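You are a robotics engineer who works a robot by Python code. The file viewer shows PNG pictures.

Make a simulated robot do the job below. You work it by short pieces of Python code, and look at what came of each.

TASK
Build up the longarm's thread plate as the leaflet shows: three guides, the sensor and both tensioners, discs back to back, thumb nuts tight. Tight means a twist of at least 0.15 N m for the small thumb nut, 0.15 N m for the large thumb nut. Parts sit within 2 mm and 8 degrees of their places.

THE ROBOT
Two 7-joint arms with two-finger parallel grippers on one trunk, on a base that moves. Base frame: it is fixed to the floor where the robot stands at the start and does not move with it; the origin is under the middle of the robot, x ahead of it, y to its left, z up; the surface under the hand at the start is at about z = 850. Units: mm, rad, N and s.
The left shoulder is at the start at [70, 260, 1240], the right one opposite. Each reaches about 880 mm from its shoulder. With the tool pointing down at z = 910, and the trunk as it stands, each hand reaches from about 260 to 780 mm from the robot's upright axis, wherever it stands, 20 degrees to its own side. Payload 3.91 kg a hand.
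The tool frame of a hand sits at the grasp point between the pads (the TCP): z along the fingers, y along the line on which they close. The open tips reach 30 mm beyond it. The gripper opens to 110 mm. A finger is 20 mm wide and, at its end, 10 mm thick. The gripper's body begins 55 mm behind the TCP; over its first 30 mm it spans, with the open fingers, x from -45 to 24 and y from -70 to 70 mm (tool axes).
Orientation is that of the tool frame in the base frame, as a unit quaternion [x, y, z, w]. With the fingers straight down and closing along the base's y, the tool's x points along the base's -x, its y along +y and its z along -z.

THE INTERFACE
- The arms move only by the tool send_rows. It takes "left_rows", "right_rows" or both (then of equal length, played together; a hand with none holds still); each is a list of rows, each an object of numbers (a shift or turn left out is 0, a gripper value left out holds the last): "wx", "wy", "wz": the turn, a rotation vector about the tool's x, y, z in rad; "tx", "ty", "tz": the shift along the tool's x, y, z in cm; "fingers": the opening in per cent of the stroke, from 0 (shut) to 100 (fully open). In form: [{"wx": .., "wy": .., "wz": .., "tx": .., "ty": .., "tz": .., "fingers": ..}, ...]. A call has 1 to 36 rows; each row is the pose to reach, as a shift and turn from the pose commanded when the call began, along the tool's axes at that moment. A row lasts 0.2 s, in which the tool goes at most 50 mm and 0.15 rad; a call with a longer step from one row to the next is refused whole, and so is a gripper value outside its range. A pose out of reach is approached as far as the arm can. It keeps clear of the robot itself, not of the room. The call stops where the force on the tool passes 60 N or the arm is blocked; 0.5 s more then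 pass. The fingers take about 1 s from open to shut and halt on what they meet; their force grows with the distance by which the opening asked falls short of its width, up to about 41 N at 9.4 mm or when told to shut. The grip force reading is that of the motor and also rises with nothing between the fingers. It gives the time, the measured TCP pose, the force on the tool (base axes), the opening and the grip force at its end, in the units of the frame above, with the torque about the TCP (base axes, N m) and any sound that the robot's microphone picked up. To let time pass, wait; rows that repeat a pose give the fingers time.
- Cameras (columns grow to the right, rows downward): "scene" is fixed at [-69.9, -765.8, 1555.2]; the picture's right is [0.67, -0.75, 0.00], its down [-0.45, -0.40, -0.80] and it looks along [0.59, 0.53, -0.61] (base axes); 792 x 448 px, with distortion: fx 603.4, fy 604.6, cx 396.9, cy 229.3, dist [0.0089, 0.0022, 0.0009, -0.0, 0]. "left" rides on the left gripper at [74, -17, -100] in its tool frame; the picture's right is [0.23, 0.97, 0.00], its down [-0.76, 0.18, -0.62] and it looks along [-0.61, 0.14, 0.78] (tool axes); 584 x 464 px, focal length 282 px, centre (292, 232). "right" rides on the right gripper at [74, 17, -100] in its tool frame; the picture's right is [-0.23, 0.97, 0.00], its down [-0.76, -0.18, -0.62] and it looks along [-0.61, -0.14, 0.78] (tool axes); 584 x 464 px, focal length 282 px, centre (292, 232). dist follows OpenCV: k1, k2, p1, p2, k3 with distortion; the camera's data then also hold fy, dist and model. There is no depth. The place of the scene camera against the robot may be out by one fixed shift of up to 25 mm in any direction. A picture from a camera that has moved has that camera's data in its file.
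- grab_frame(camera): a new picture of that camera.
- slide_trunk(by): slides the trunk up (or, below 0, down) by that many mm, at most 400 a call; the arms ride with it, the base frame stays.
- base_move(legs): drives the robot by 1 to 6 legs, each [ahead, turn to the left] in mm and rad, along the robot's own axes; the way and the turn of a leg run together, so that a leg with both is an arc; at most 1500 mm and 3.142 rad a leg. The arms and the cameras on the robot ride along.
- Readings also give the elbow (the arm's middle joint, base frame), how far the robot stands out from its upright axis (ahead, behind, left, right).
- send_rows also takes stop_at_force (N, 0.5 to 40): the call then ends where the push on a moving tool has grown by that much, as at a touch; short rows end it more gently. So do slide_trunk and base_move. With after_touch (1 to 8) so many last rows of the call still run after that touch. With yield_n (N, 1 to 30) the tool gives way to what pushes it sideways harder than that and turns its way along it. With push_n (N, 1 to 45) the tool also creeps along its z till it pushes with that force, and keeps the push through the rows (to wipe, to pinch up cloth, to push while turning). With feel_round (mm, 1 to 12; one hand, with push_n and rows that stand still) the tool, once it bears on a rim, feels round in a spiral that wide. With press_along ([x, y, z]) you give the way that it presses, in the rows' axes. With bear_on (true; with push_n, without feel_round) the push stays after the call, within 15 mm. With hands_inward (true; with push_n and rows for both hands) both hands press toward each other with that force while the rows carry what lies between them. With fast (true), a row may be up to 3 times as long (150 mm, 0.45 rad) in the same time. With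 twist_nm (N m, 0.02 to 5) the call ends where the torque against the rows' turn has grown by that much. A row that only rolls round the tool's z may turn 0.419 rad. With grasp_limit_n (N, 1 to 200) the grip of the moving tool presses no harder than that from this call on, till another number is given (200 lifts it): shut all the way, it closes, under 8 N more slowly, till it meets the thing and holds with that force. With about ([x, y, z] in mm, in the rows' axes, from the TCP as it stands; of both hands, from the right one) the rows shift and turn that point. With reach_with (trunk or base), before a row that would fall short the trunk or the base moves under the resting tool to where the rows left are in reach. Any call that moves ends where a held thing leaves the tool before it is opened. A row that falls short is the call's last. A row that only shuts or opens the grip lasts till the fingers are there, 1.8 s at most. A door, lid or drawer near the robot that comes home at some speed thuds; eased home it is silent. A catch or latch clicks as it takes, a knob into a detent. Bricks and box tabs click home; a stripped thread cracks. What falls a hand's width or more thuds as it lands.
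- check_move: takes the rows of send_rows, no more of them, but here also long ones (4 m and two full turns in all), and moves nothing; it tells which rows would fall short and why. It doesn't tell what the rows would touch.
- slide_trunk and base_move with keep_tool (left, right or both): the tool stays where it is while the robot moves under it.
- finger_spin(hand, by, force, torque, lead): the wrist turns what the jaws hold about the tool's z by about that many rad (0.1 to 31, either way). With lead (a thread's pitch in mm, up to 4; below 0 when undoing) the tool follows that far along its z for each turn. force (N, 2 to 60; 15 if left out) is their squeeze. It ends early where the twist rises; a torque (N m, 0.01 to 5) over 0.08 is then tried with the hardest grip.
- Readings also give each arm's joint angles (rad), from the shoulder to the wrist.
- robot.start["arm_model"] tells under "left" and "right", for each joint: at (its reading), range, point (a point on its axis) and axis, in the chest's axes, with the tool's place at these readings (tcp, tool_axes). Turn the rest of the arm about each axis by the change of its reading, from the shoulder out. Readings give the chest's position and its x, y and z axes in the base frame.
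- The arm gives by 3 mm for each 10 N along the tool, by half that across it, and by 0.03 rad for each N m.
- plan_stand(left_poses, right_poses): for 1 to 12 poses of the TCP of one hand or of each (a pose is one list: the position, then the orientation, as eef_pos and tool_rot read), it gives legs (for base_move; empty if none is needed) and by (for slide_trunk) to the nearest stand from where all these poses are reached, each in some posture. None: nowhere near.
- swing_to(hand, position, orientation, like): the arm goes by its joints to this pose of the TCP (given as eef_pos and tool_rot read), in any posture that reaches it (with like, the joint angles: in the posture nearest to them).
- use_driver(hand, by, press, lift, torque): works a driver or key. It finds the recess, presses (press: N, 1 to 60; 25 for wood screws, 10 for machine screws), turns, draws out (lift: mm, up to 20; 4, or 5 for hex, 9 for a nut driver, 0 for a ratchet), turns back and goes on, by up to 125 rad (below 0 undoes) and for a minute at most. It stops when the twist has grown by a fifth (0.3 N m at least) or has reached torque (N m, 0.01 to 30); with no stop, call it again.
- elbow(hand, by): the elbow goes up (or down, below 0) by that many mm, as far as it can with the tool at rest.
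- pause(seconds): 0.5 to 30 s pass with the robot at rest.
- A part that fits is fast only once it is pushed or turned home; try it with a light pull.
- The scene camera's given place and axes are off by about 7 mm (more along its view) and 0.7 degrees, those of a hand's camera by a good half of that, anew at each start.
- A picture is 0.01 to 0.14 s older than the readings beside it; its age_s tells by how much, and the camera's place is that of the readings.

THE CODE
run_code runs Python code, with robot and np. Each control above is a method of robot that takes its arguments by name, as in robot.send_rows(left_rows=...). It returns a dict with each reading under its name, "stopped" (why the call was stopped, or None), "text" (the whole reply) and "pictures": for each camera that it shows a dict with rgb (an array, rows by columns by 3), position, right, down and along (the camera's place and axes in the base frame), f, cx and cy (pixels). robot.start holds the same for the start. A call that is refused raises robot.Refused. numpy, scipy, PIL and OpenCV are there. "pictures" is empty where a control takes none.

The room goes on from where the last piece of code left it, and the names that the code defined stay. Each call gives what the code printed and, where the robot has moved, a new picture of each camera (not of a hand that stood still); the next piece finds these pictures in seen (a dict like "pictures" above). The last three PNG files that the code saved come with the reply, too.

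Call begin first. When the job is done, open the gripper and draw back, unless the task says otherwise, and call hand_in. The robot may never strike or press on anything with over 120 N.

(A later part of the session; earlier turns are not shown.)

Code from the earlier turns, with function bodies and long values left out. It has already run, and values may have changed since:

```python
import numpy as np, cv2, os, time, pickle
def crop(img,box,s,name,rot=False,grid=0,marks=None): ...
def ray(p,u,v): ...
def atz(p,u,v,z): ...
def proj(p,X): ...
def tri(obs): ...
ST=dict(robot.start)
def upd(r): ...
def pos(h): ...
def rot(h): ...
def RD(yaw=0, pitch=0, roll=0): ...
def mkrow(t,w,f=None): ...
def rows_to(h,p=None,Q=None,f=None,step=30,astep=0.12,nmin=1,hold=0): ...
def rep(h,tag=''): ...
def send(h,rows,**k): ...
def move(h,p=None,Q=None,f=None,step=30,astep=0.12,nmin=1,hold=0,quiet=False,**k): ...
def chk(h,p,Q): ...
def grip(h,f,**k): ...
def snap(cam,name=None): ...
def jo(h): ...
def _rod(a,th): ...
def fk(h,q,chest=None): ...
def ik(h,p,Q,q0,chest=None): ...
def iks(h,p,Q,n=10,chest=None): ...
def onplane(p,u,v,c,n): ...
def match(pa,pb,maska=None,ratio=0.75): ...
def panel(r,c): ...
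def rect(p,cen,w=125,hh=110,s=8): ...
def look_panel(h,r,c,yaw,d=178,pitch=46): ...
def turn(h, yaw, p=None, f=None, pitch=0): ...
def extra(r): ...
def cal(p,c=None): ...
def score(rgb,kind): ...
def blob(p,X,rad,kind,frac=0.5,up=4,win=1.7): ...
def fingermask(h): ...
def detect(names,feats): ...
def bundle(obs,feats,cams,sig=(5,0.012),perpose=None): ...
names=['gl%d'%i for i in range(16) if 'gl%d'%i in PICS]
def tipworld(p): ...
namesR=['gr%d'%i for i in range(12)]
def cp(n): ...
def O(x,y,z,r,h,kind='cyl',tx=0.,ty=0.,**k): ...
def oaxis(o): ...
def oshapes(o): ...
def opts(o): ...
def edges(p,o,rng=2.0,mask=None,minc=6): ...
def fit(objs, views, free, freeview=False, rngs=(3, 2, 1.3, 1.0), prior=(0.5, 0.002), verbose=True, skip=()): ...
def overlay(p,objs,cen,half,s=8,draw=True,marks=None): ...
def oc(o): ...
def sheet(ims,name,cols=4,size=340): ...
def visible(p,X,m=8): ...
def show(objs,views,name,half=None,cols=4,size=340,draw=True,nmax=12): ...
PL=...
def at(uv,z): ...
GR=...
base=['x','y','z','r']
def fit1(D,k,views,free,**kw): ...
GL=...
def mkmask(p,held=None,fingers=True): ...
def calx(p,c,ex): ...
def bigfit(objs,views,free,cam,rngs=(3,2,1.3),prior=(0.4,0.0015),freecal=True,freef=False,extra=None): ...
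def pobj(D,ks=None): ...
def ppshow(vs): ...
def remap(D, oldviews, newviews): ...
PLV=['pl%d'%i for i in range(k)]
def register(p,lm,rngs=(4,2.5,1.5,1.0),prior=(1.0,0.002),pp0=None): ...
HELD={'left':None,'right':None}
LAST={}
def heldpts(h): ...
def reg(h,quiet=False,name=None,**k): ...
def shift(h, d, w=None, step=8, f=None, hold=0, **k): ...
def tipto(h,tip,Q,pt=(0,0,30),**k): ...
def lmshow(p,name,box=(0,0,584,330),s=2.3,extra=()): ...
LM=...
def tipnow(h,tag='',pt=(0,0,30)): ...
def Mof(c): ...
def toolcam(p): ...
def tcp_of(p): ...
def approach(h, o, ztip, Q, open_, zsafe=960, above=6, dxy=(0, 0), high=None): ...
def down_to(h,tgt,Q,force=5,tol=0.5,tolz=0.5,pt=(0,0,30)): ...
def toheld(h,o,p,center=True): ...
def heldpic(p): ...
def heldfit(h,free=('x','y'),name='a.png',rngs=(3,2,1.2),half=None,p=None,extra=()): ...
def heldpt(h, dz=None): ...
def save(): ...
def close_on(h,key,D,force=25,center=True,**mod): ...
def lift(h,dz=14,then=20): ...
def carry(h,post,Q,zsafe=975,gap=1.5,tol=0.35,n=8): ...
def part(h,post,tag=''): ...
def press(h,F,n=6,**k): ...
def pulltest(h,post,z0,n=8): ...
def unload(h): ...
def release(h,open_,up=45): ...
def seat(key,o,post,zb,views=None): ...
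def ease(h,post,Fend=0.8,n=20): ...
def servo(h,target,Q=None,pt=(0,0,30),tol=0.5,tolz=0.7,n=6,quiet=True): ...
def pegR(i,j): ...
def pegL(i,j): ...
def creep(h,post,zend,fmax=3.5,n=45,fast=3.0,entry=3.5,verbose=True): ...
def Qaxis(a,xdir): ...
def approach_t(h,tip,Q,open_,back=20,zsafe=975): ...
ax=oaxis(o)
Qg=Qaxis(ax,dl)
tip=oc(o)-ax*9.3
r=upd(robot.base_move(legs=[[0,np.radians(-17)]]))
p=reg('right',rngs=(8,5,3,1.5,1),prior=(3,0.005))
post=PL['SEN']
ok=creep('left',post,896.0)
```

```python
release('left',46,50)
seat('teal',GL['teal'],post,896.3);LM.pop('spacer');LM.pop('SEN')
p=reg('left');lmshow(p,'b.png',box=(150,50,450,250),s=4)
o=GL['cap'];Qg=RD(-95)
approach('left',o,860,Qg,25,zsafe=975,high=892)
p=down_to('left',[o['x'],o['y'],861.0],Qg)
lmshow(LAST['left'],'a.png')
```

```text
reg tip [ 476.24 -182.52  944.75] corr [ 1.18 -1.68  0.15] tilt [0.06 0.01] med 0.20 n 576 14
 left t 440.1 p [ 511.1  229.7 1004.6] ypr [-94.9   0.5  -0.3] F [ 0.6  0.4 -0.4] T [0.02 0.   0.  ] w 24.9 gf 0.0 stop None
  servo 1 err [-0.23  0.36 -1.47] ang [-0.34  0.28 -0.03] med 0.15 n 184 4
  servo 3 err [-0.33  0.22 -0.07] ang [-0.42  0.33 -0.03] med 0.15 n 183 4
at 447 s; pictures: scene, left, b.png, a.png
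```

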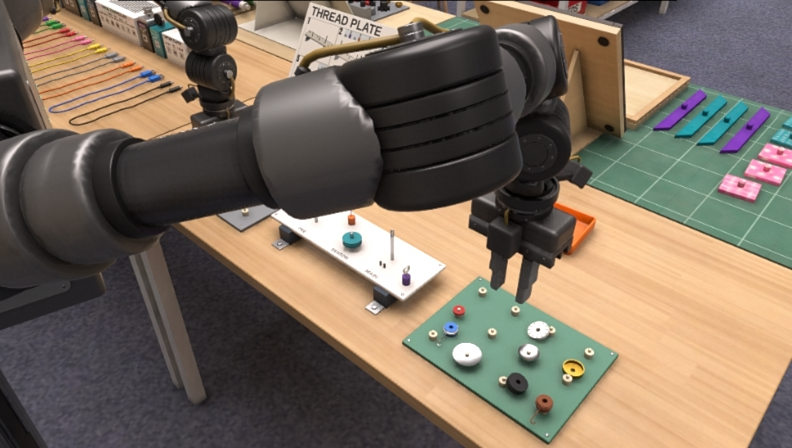

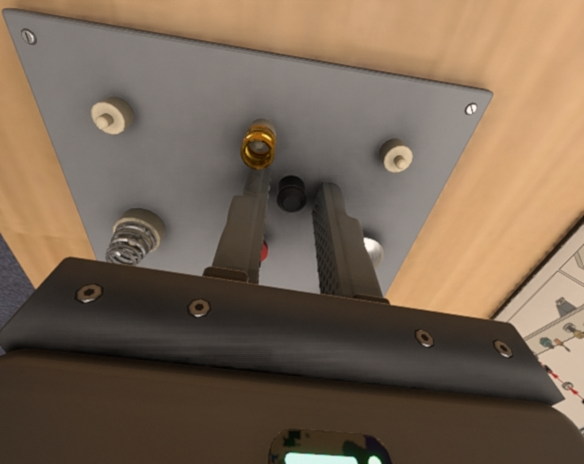

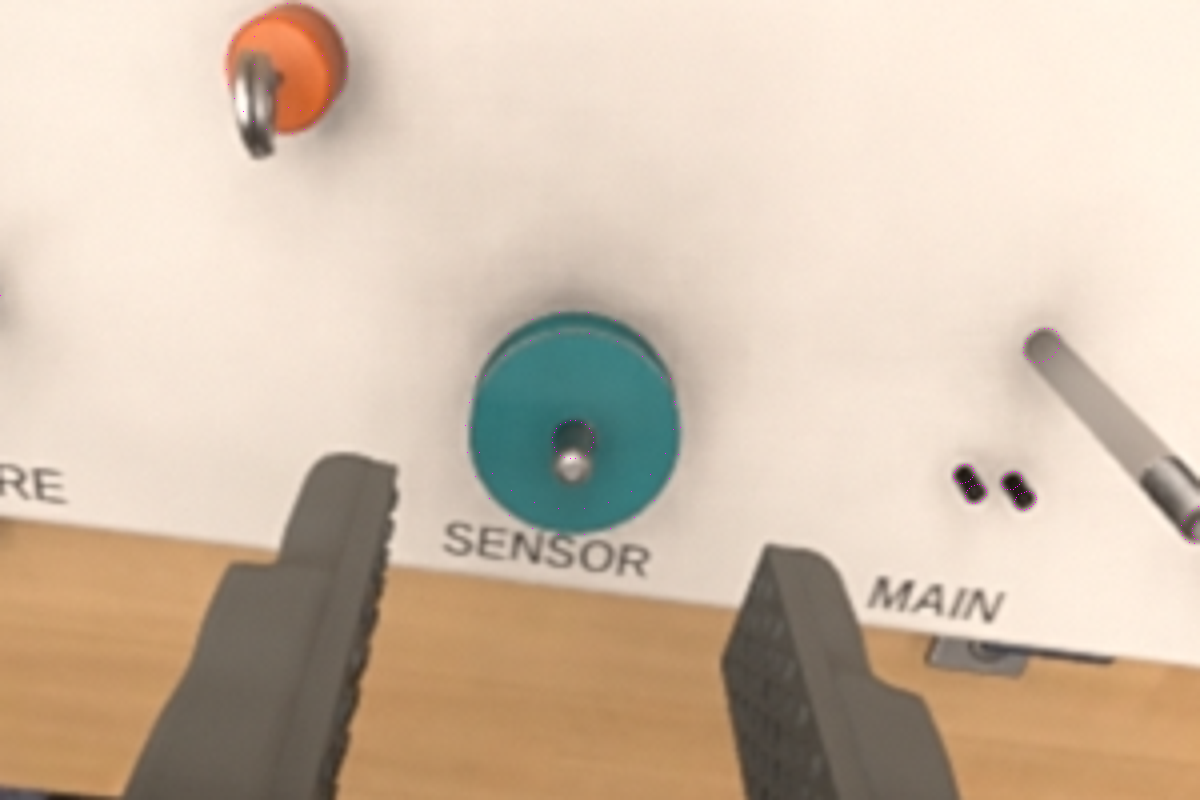

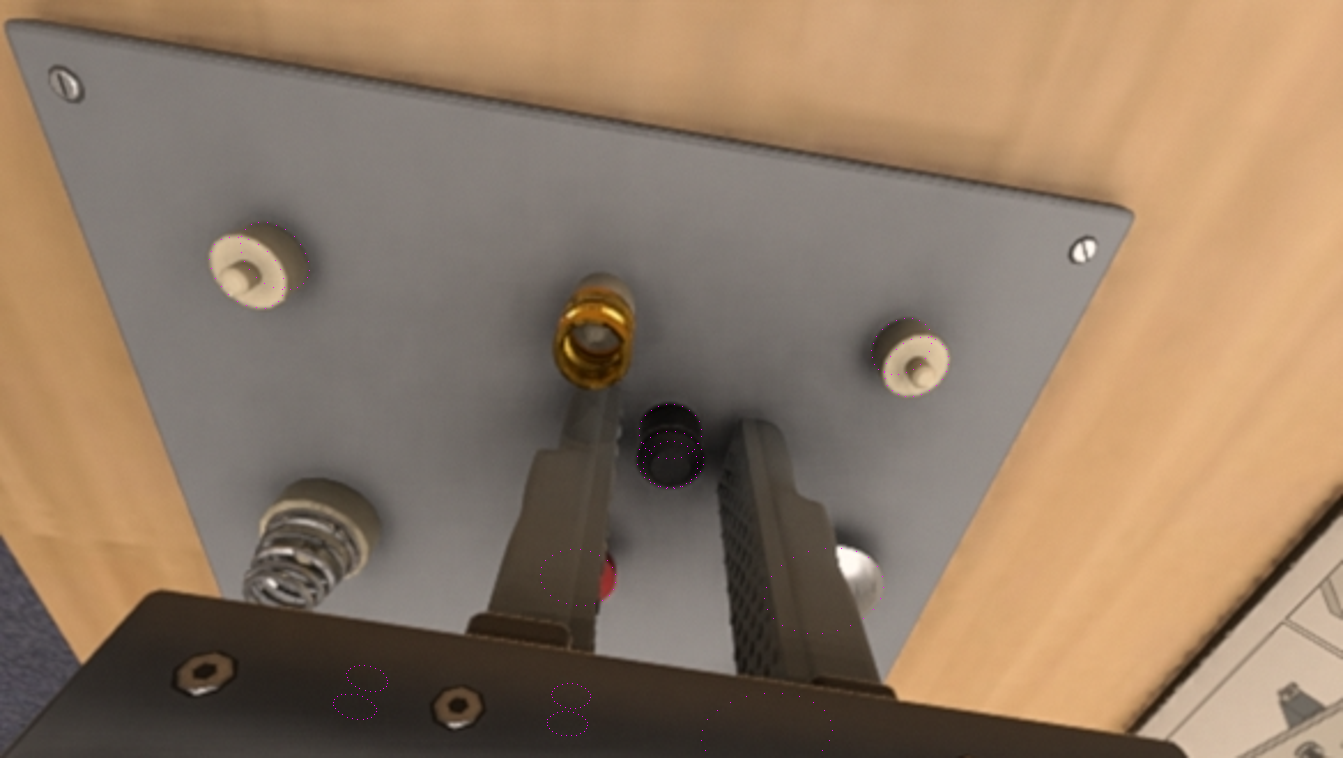

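```python
c=cp(LAST['left']);a=atz(c,65/2.3-.5,84/2.3-.5,858.3);b=atz(c,1083/2.3-.5,250/2.3-.5,858.3);print(a,b)
pa,pb=oc(pegL(0,3)),oc(pegL(2,3));da=a-pa;db=b-pb;print(da,db)
ex=(abs(da[0])+abs(db[0]))/2;ey=(da[1]+db[1])/2
for nm,pg,views in(('L',pegL,names+PLV),('R',pegR,namesR)):
    sg=1 if nm=='L' else -1
    for i,j in[(0,0),(2,0),(0,3),(2,3)]:
        o_=pg(i,j);k='sc%s%d%d'%(nm,i,j);D={k:O(o_['x']+(ex if i else -ex),o_['y']+sg*(ey if j else -ey),858.3,2.8,0,'ring')}
        dd=fit1(D,k,views,base,rngs=(2,1.3,1));LM[k]=D[k]
close_on('left','cap',GL,30)
lift('left',14,30)
heldfit('left');print(heldpt('left'))
```

```text
[402.42 279.25 858.3 ] [586.23 278.49 858.3 ]
[-27.89  24.21  -9.85] [27.82 24.05 -9.85]
scL00   x=401.41 y=38.90 z=857.63 r=1.44 | n 167 med|r| 0.26
scL20   x=585.45 y=38.01 z=857.97 r=1.87 | n 167 med|r| 0.25
scL03   x=402.50 y=279.28 z=857.29 r=1.48 | n 118 med|r| 0.31
scL23   x=586.64 y=278.29 z=858.29 r=1.92 | n 172 med|r| 0.21
scR00   x=399.80 y=-380.82 z=858.00 r=1.82 | n 108 med|r| 0.30
scR20   x=583.38 y=-381.89 z=859.16 r=1.85 | n 45 med|r| 0.25
scR03   x=398.53 y=-621.12 z=857.23 r=1.66 | n 55 med|r| 0.40
scR23   x=582.88 y=-621.78 z=857.77 r=1.91 | n 77 med|r| 0.29
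closed left t 448.1 p [513.8 227.9 890.9] ypr [-94.9  -0.4   0.4] F [ 0.4 -0.1  0.3] T [ 0.01  0.   -0.01] w 14.1 gf 24.4 stop None
reg tip [512.59 227.45 860.81] corr [-1.43 -0.65 -0.09] tilt [0.33 0.41] med 0.18 n 150 4
held as grasped {'x': np.float64(-0.07), 'y': np.float64(-0.42), 'z': np.float64(-18.48), 'tx': np.float64(-0.01), 'ty': np.float64(0.01)}
lifted left t 449.6 p [511.4 227.8 904.1] ypr [-94.9  -0.4   0.4] F [-1.4  0.3 -1. ] T [-0.01  0.    0.  ] w 14.1 gf 24.9 stop None
held    x=-0.04 y=0.25 | n 23 med|r| 0.18
[-0.07  0.25 32.77]
at 451 s; pictures: scene, left, a.png
```

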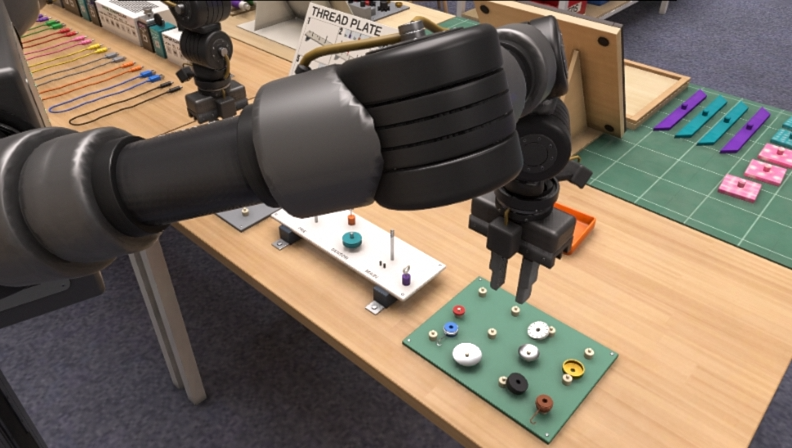

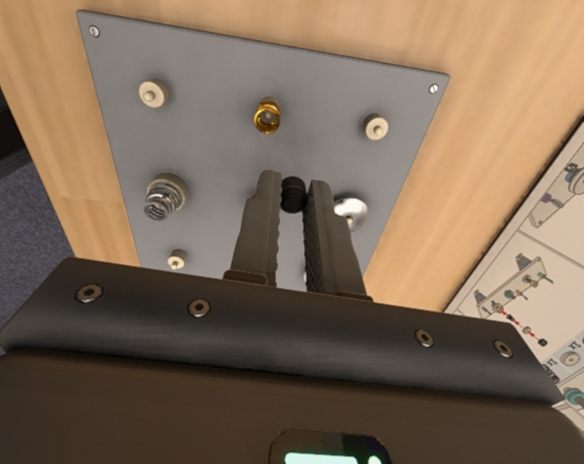

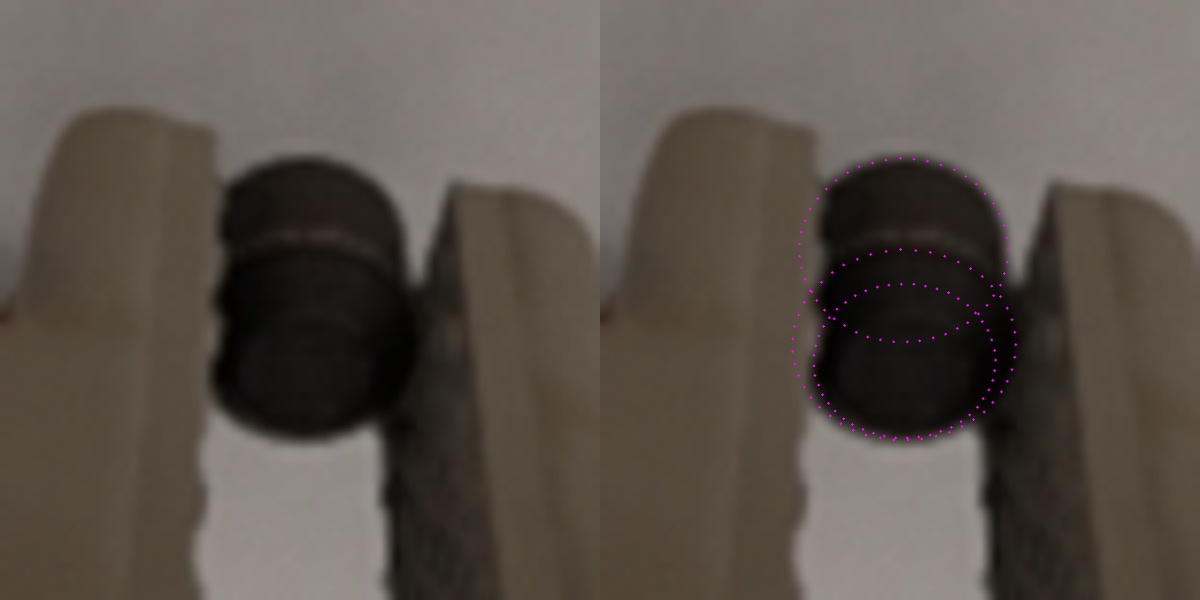

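```python
for k in list(LM):
    if k.startswith('sc'): del LM[k]
HELD['left'].update(tx=0.,ty=0.)
post=PL['SEN']
carry('left',post,RD(175))
ok=creep('left',post,906.6,fast=2);print(ok)
b,F=part('left',post)
if b[2]<909:
    r=press('left',6);part('left',post,'pressed')
```

```text
left t 455.8 p [ 476.4 -183.2 1000.2] ypr [175.2  -0.1   0.3] F [-0.5 -0.1 -0.4] T [-0.01  0.02  0.03] w 14.1 gf 25.2 stop None
  servo 2 err [-0.58 -0.09 -1.06] ang [ 0.07 -0.38  0.19] med 0.20 n 463 13
  servo 2 err [-0.13 -0.29 -0.17] ang [ 0.02 -0.3   0.18] med 0.22 n 426 12
0 off [-0.04 -0.91] bottom z 916.87 (below top -0.42) F [ 0.1 -0.3  0.2] w 14.1 med 0.19 12
1 off [ 0.13 -0.83] bottom z 916.89 (below top -0.45) F [0.4 0.3 0.4] w 14.1 med 0.20 12
2 off [-0.38 -0.36] bottom z 915.49 (below top 0.96) F [ 0.3 -0.8  0.6] w 14.1 med 0.21 11
3 off [-0.05  0.45] bottom z 914.11 (below top 2.33) F [ 0.5 -0.2 -0.4] w 14.1 med 0.19 10
4 off [0.3  0.35] bottom z 912.59 (below top 3.85) F [-1.1 -1.3 -0.2] w 14.1 med 0.19 10
5 off [0.38 0.04] bottom z 910.12 (below top 6.32) F [-0.1  1.3 -0.3] w 14.1 med 0.21 10
6 off [ 0.35 -0.13] bottom z 909.04 (below top 7.40) F [-1.5  0.5  0.1] w 14.1 med 0.21 10
7 off [-0.5  -0.16] bottom z 907.87 (below top 8.57) F [ 0.9  0.6 -0.2] w 14.1 med 0.20 10
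8 off [-0.26  0.51] bottom z 907.63 (below top 8.81) F [ 0.2 -1.6  0. ] w 14.1 med 0.20 10
9 off [-0.53 -0.07] bottom z 906.27 (below top 10.17) F [0.9 0.6 0.3] w 14.1 med 0.20 10
True
 off [-0.53 -0.07] bottom z 906.28 (below top 10.17) F [0.9 0.6 0.3] w 14.1 med 0.20 10
pressed off [-0.31 -0.29] bottom z 905.87 (below top 10.57) F [ 0.8 -1.3  5.3] w 14.1 med 0.21 10
at 466 s; pictures: scene, left
```

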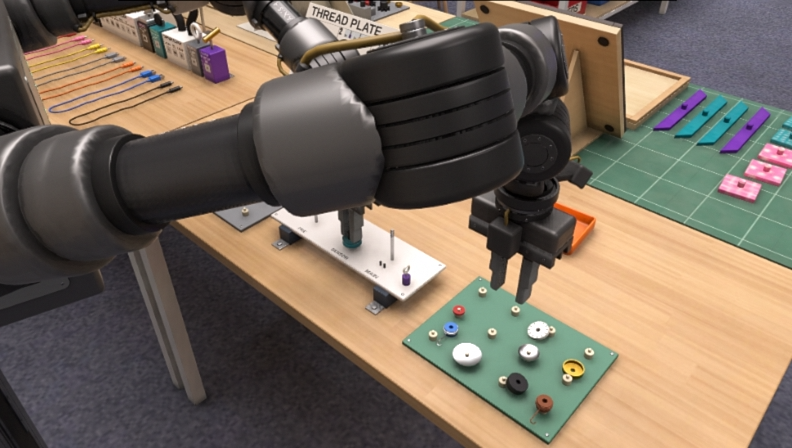

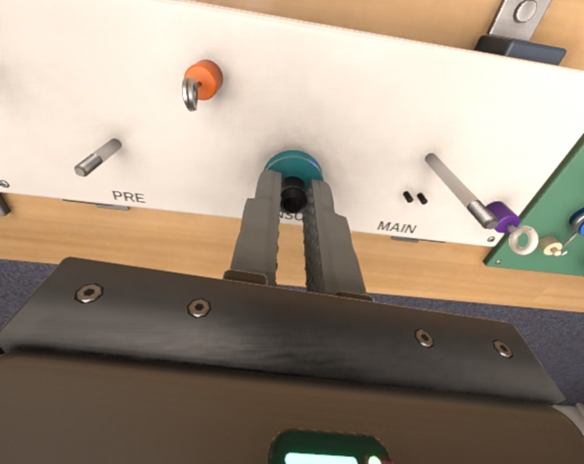

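```python
for Fp in(10,15,20):
    r=press('left',Fp);part('left',post,'pressed')
    if 'heard' in r['text']: break
heldfit('left',free=())
```

```text
>> heard: snap
pressed off [-0.28 -0.28] bottom z 905.77 (below top 10.67) F [0.  2.1 9.9] w 14.1 med 0.23 10
at 468 s; pictures: scene, a.png
```

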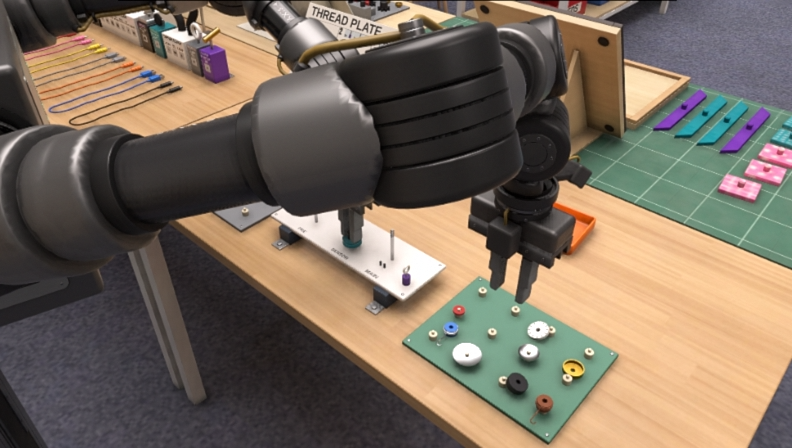

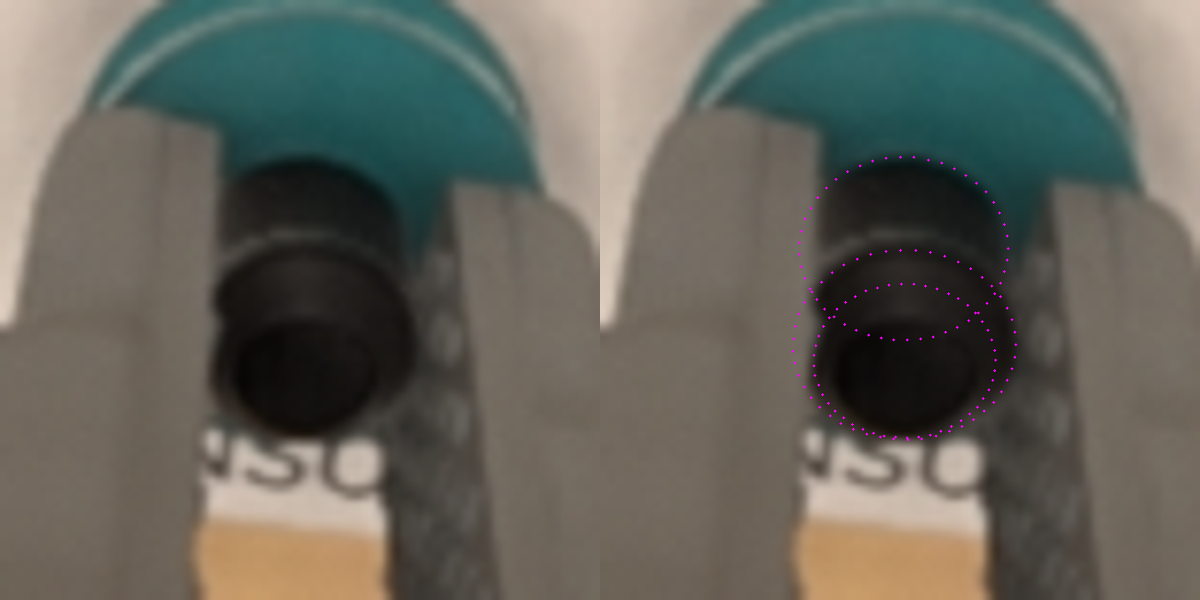

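```python
r=shift('left',[0,0,1.6],hold=3);extra(r);part('left',post)
release('left',26,40)
seat('cap',GL['cap'],post,905.8);save()
p=reg('left');lmshow(p,'b.png',box=(150,50,450,250),s=4)
for D,k in((GL,'feltA'),(GL,'feltB'),(GR,'feltC')): D[k].update(rh=3.3)
o=GL['feltA'];Qg=RD(180)
approach('left',o,867,Qg,30,zsafe=975,high=885)
p=down_to('left',[o['x'],o['y'],867.0],Qg)
lmshow(LAST['left'],'a.png')
```

```text
off [-0.33 -0.26] bottom z 905.81 (below top 10.63) F [0.9 2.4 7.9] w 14.1 med 0.22 10
reg tip [ 476.12 -182.91  945.46] corr [ 0.67 -1.03 -0.64] tilt [-0.07  0.11] med 0.22 n 624 15
 left t 476.2 p [ 494.9  188.2 1005.2] ypr [179.7   0.3   0. ] F [0.  0.6 0.4] T [0.   0.03 0.  ] w 30.3 gf 0.1 stop None
  servo 1 err [-0.03 -0.32  0.22] ang [-0.06  0.32 -0.17] med 0.19 n 518 9
  servo 0 err [-0.47 -0.15  0.1 ] ang [-0.08  0.34 -0.18] med 0.19 n 450 9
at 480 s; pictures: scene, left, b.png, a.png
```

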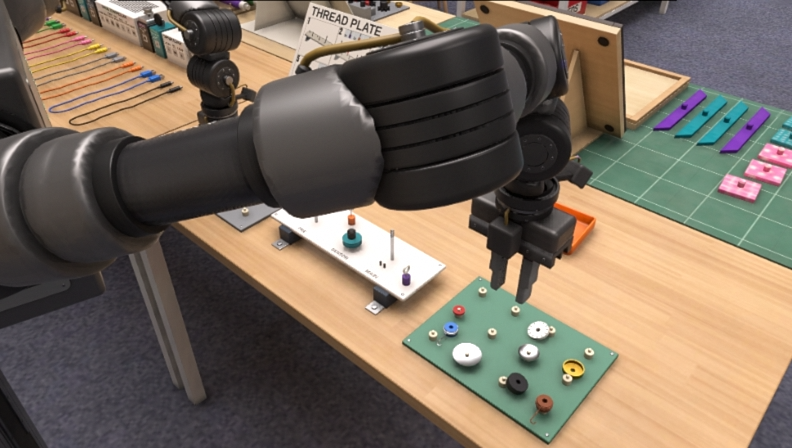

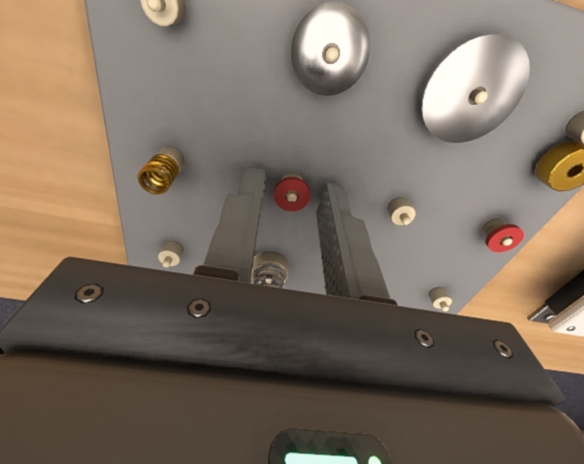

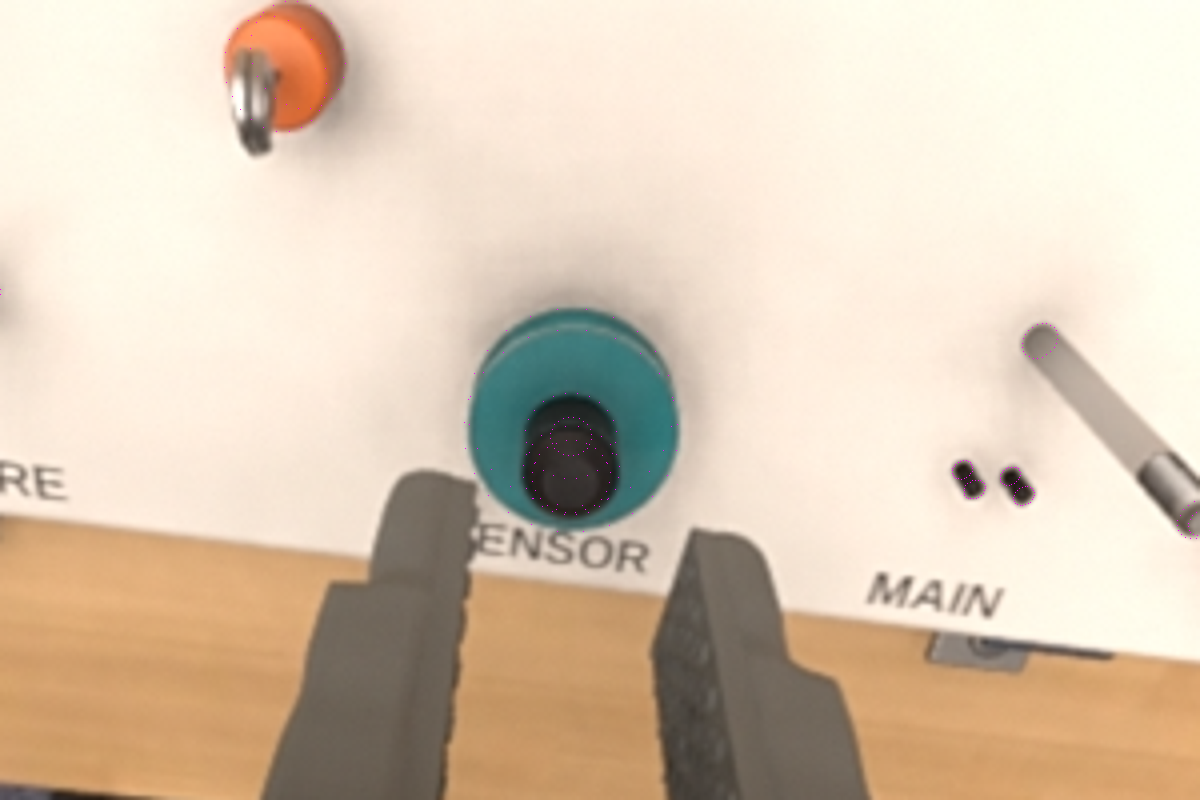

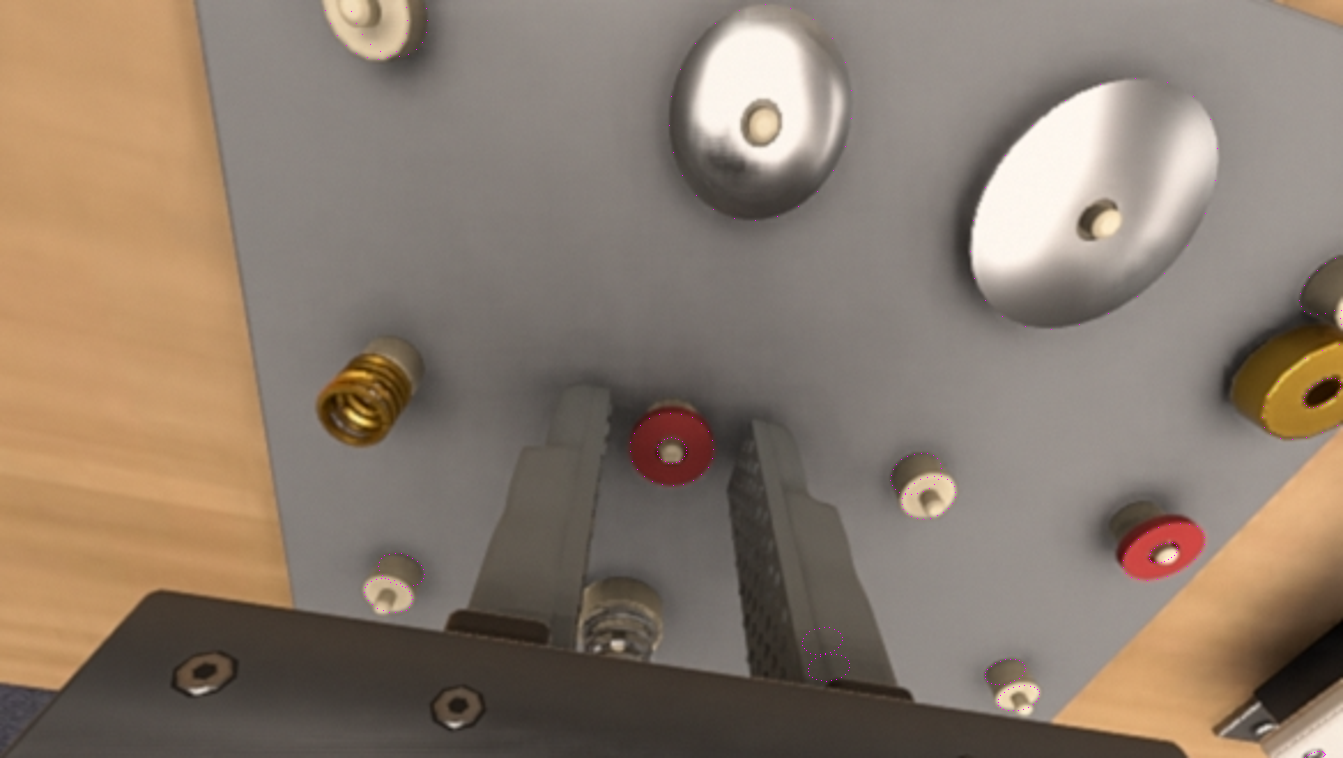

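```python
for D,k in((GL,'feltA'),(GL,'feltB'),(GR,'feltC')):
    LM[k]=dict(D[k]);LM[k].pop('rh');D[k].update(kind='cyl',h=3.0,top=True)
close_on('left','feltA',GL,16)
lift('left',12,25)
heldfit('left',free=('x','y','tx','ty'));print(heldpt('left'))
```

```text
closed left t 481.3 p [492.6 190.7 895. ] ypr [-179.9   -0.3    0. ] F [ 0.5 -0.4  0.8] T [ 0.01  0.01 -0.02] w 18.2 gf 14.2 stop None
reg tip [493.81 190.41 866.19] corr [ 1.03 -0.29  1.19] tilt [0.32 0.05] med 0.18 n 361 9
held as grasped {'x': np.float64(-0.26), 'y': np.float64(-0.3), 'z': np.float64(-25.33), 'tx': np.float64(-0.01), 'ty': np.float64(-0.0)}
lifted left t 482.9 p [494.2 191.5 907.4] ypr [-179.9   -0.3    0. ] F [-0.6 -0.3  0.4] T [-0.01  0.   -0.02] w 18.2 gf 14.2 stop None
held    x=-0.43 y=0.06 tx=-0.186 ty=-0.022 | n 88 med|r| 0.24
[-0.13  0.13 28.28]
at 484 s; pictures: scene, left, a.png
```

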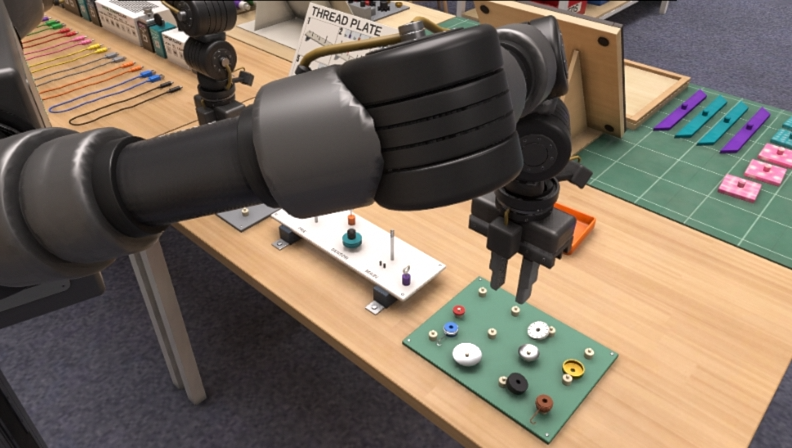

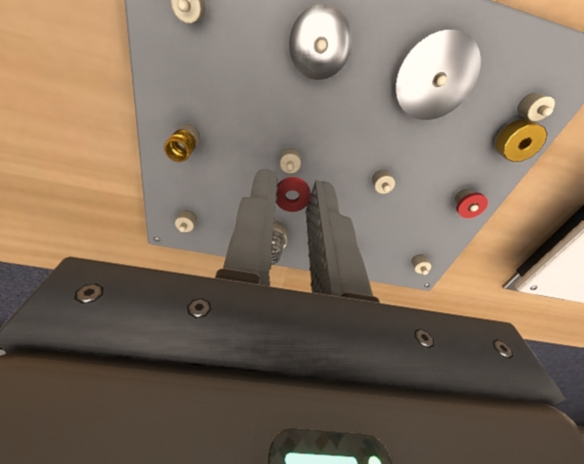

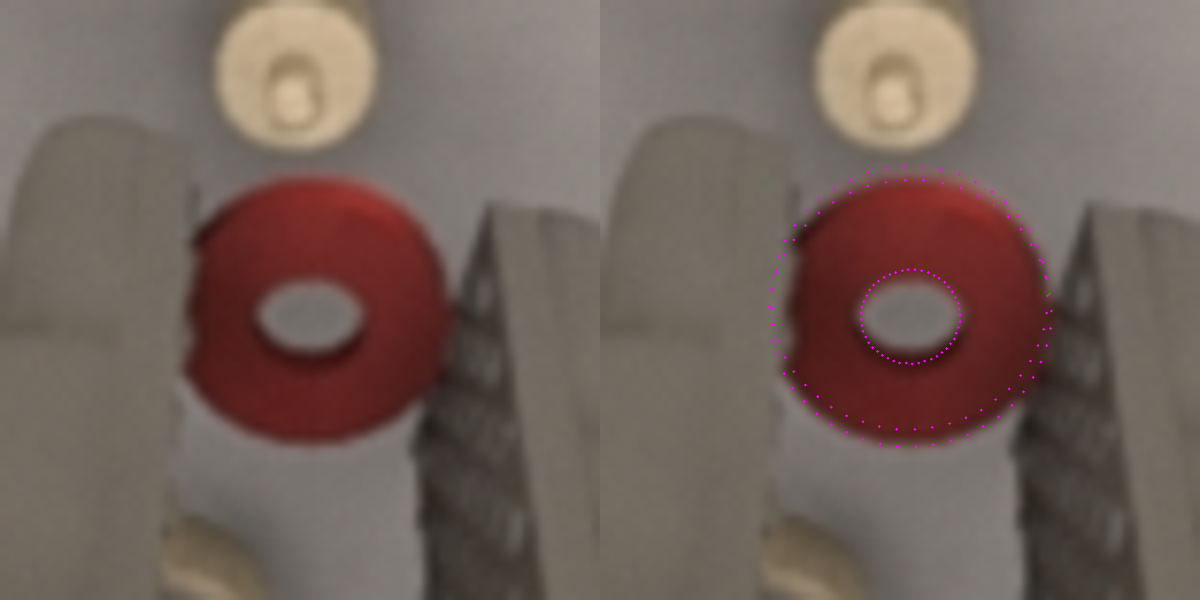

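```python
for D,k in((GL,'feltA'),(GL,'feltB'),(GR,'feltC')): D[k].pop('top');D[k].pop('rh')
H=HELD['left'];H.pop('top');H.pop('rh');H.update(tx=0.,ty=0.,x=-0.26)
heldfit('left',free=('x','y'),rngs=(1.5,1),extra=[O(H['x'],0.2,H['z'],3.4,3)]);print(heldpt('left'))
```

```text
held    x=0.35 y=0.28 | n 33 med|r| 0.12
[-0.35  0.28 28.33]
at 484 s; pictures: a.png
```

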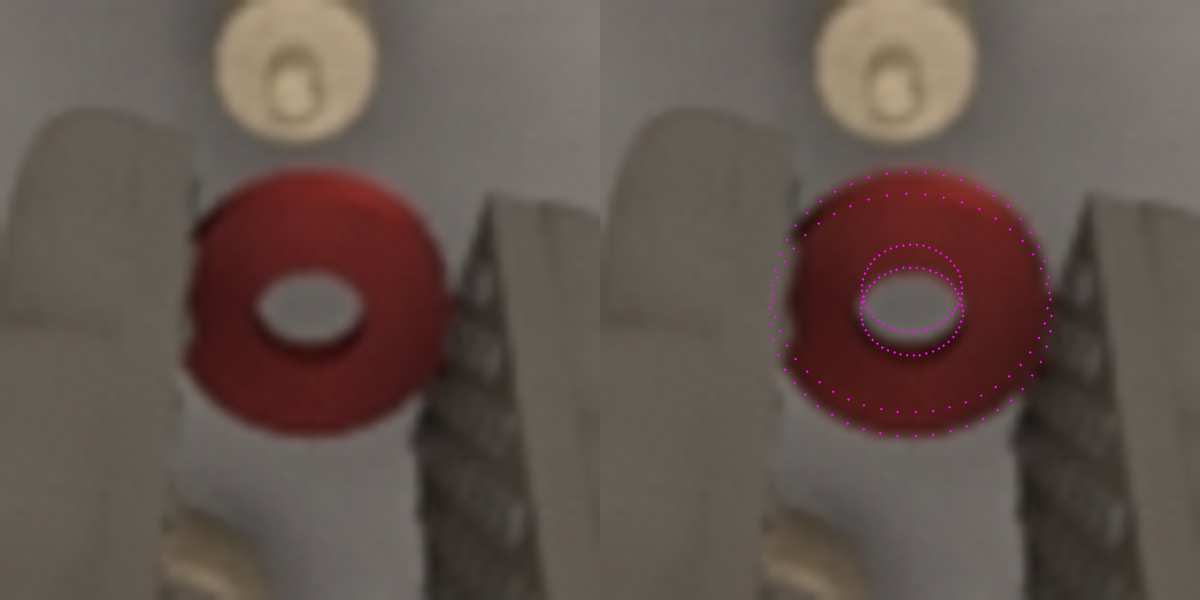

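```python
H['x']=0.2
post=PL['PRE']
carry('left',post,RD(178))
ok=creep('left',post,890.3);print(ok)
b,F=part('left',post)
if b[2]<891.2:
    release('left',30,50)
    LM['feltA']=O(post['x'],post['y'],891.2,9.4,3.0);LM['PRE']=dict(PL['PRE'],h=28)
    p=reg('left');lmshow(p,'a.png',box=(150,50,450,250),s=4)
```

```text
left t 488.0 p [ 480.4  -84.7 1006.1] ypr [178.3  -0.    0. ] F [ 0.5  0.8 -0.6] T [-0.02  0.   -0.04] w 18.2 gf 14.3 stop None
  servo 1 err [ 0.28 -0.42  0.09] ang [-0.14 -0.03  0.23] med 0.23 n 575 16
  servo 4 err [-0.17  0.25  0.  ] ang [-0.11  0.01  0.22] med 0.26 n 536 14
0 off [ 0.32 -0.3 ] bottom z 922.13 (below top -0.19) F [ 0.1  0.1 -0.6] w 18.2 med 0.24 14
1 off [0.39 0.71] bottom z 921.04 (below top 0.89) F [-0.4 -0.2  0.2] w 18.2 med 0.24 13
2 off [0.51 0.43] bottom z 919.91 (below top 2.02) F [ 0.1  0.  -0.2] w 18.2 med 0.26 13
3 off [0.6  0.16] bottom z 918.73 (below top 3.20) F [-0.7  0.3 -0.7] w 18.2 med 0.26 13
4 off [ 0.15 -0.77] bottom z 917.49 (below top 4.44) F [ 0.   0.6 -0.7] w 18.2 med 0.25 13
5 off [-0.57 -0.34] bottom z 913.90 (below top 8.03) F [-0.5  0.8  0. ] w 18.2 med 0.27 13
6 off [-0.92  0.08] bottom z 912.47 (below top 9.47) F [ 1.  -0.1  0. ] w 18.2 med 0.26 13
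7 off [-0.21  0.3 ] bottom z 909.04 (below top 12.89) F [ 0.  -0.6  0. ] w 18.2 med 0.26 13
8 off [0. 0.] bottom z 906.80 (below top 15.14) F [0.4 0.7 0. ] w 18.2 med 0.28 13
9 off [-0.39  0.33] bottom z 903.36 (below top 18.58) F [-0.1  0.   0.1] w 18.2 med 0.27 11
10 off [ 0.44 -0.09] bottom z 900.92 (below top 21.02) F [-2.4  0.   1. ] w 18.2 med 0.29 11
11 off [0.08 0.41] bottom z 897.56 (below top 24.37) F [1.  0.6 0.1] w 18.2 med 0.29 11
12 off [-0.68  0.38] bottom z 894.29 (below top 27.64) F [-0.2  0.1 -0.6] w 18.2 med 0.28 11
13 off [-0.17  0.23] bottom z 892.36 (below top 29.57) F [-0.4 -0.7  0.1] w 18.2 med 0.28 11
14 off [-0.13  0.04] bottom z 891.13 (below top 30.80) F [-0.5  0.2 -0.7] w 18.2 med 0.27 11
15 off [ 0.01 -0.18] bottom z 889.88 (below top 32.06) F [-1.2 -0.1  0.2] w 18.2 med 0.29 11
True
 off [ 0.01 -0.19] bottom z 889.89 (below top 32.04) F [-1.2 -0.1  0.2] w 18.2 med 0.29 11
reg tip [480.71 -87.26 938.06] corr [ 0.21 -1.12 -0.74] tilt [0.01 0.13] med 0.22 n 658 17
at 507 s; pictures: scene, left, a.png
```

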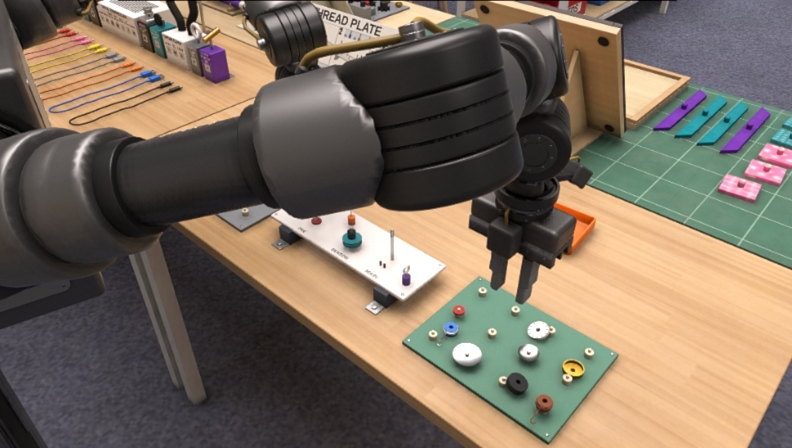

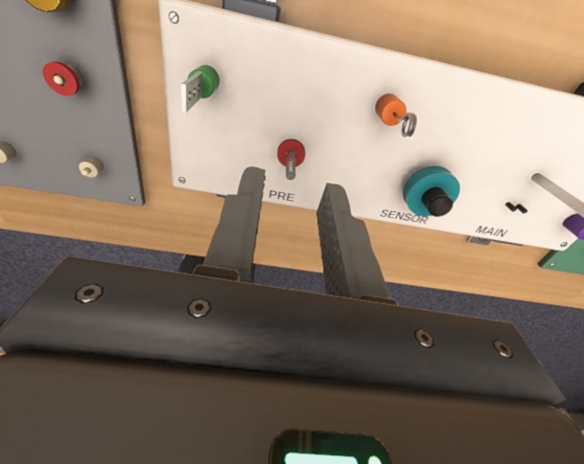

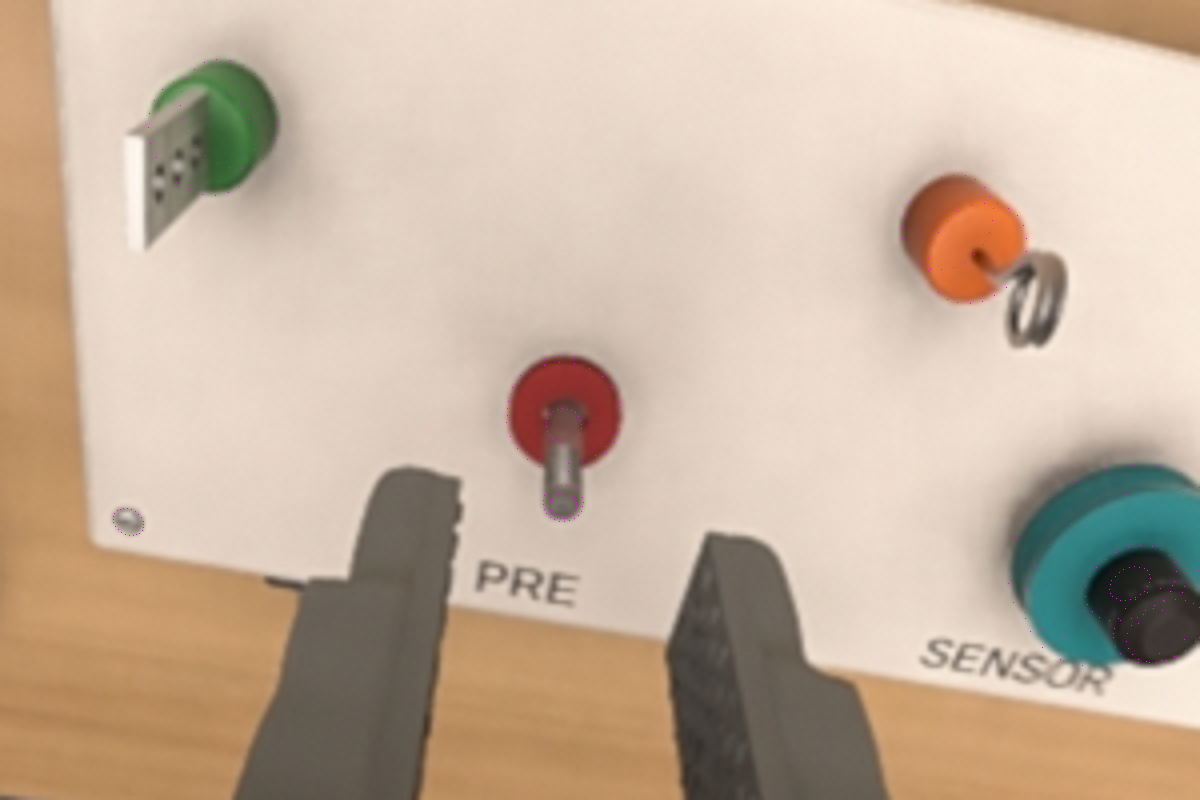

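```python
LM['pL12']=pegL(1,2)
o=GL['sdisc1'];Qg=RD(180)
approach('left',o,864,Qg,43,zsafe=975,high=882)
p=down_to('left',[o['x'],o['y'],864.4],Qg)
lmshow(LAST['left'],'b.png')
if p is not None:
    close_on('left','sdisc1',GL,18)
    lift('left',13,25)
    heldfit('left',free=('x','y','tx','ty'),rngs=(2,1.3,1));print(heldpt('left'))
```

```text
left t 510.1 p [555.1 188.2 999.7] ypr [-179.7    0.2    0.2] F [-0.1 -0.7 -0.5] T [ 0.   -0.02  0.03] w 43.2 gf 0.2 stop None
  servo 4 err [-0.46 -0.17  0.64] ang [-0.2   0.12  0.33] med 0.19 n 345 7
  servo 0 err [0.31 0.01 0.38] ang [-0.19  0.23  0.32] med 0.25 n 312 6
closed left t 516.7 p [557.2 191.9 894.1] ypr [179.7  -0.1  -0.1] F [ 0.2 -0.3  0.6] T [ 0.   -0.03 -0.01] w 30.5 gf 15.4 stop None
reg tip [557.88 189.98 863.59] corr [ 0.62 -1.98 -0.51] tilt [0.18 0.17] med 0.24 n 257 5
held as grasped {'x': np.float64(-0.25), 'y': np.float64(-0.35), 'z': np.float64(-26.85), 'tx': np.float64(-0.0), 'ty': np.float64(-0.0)}
lifted left t 518.3 p [557.  191.6 906.8] ypr [179.7  -0.1  -0.1] F [-0.4 -0.1 -0.2] T [ 0.01 -0.06  0.01] w 30.5 gf 14.9 stop None
held    x=-0.26 y=0.21 tx=-0.002 ty=-0.010 | n 44 med|r| 0.13
[ 0.26  0.21 26.85]
at 520 s; pictures: scene, left, b.png, a.png
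```

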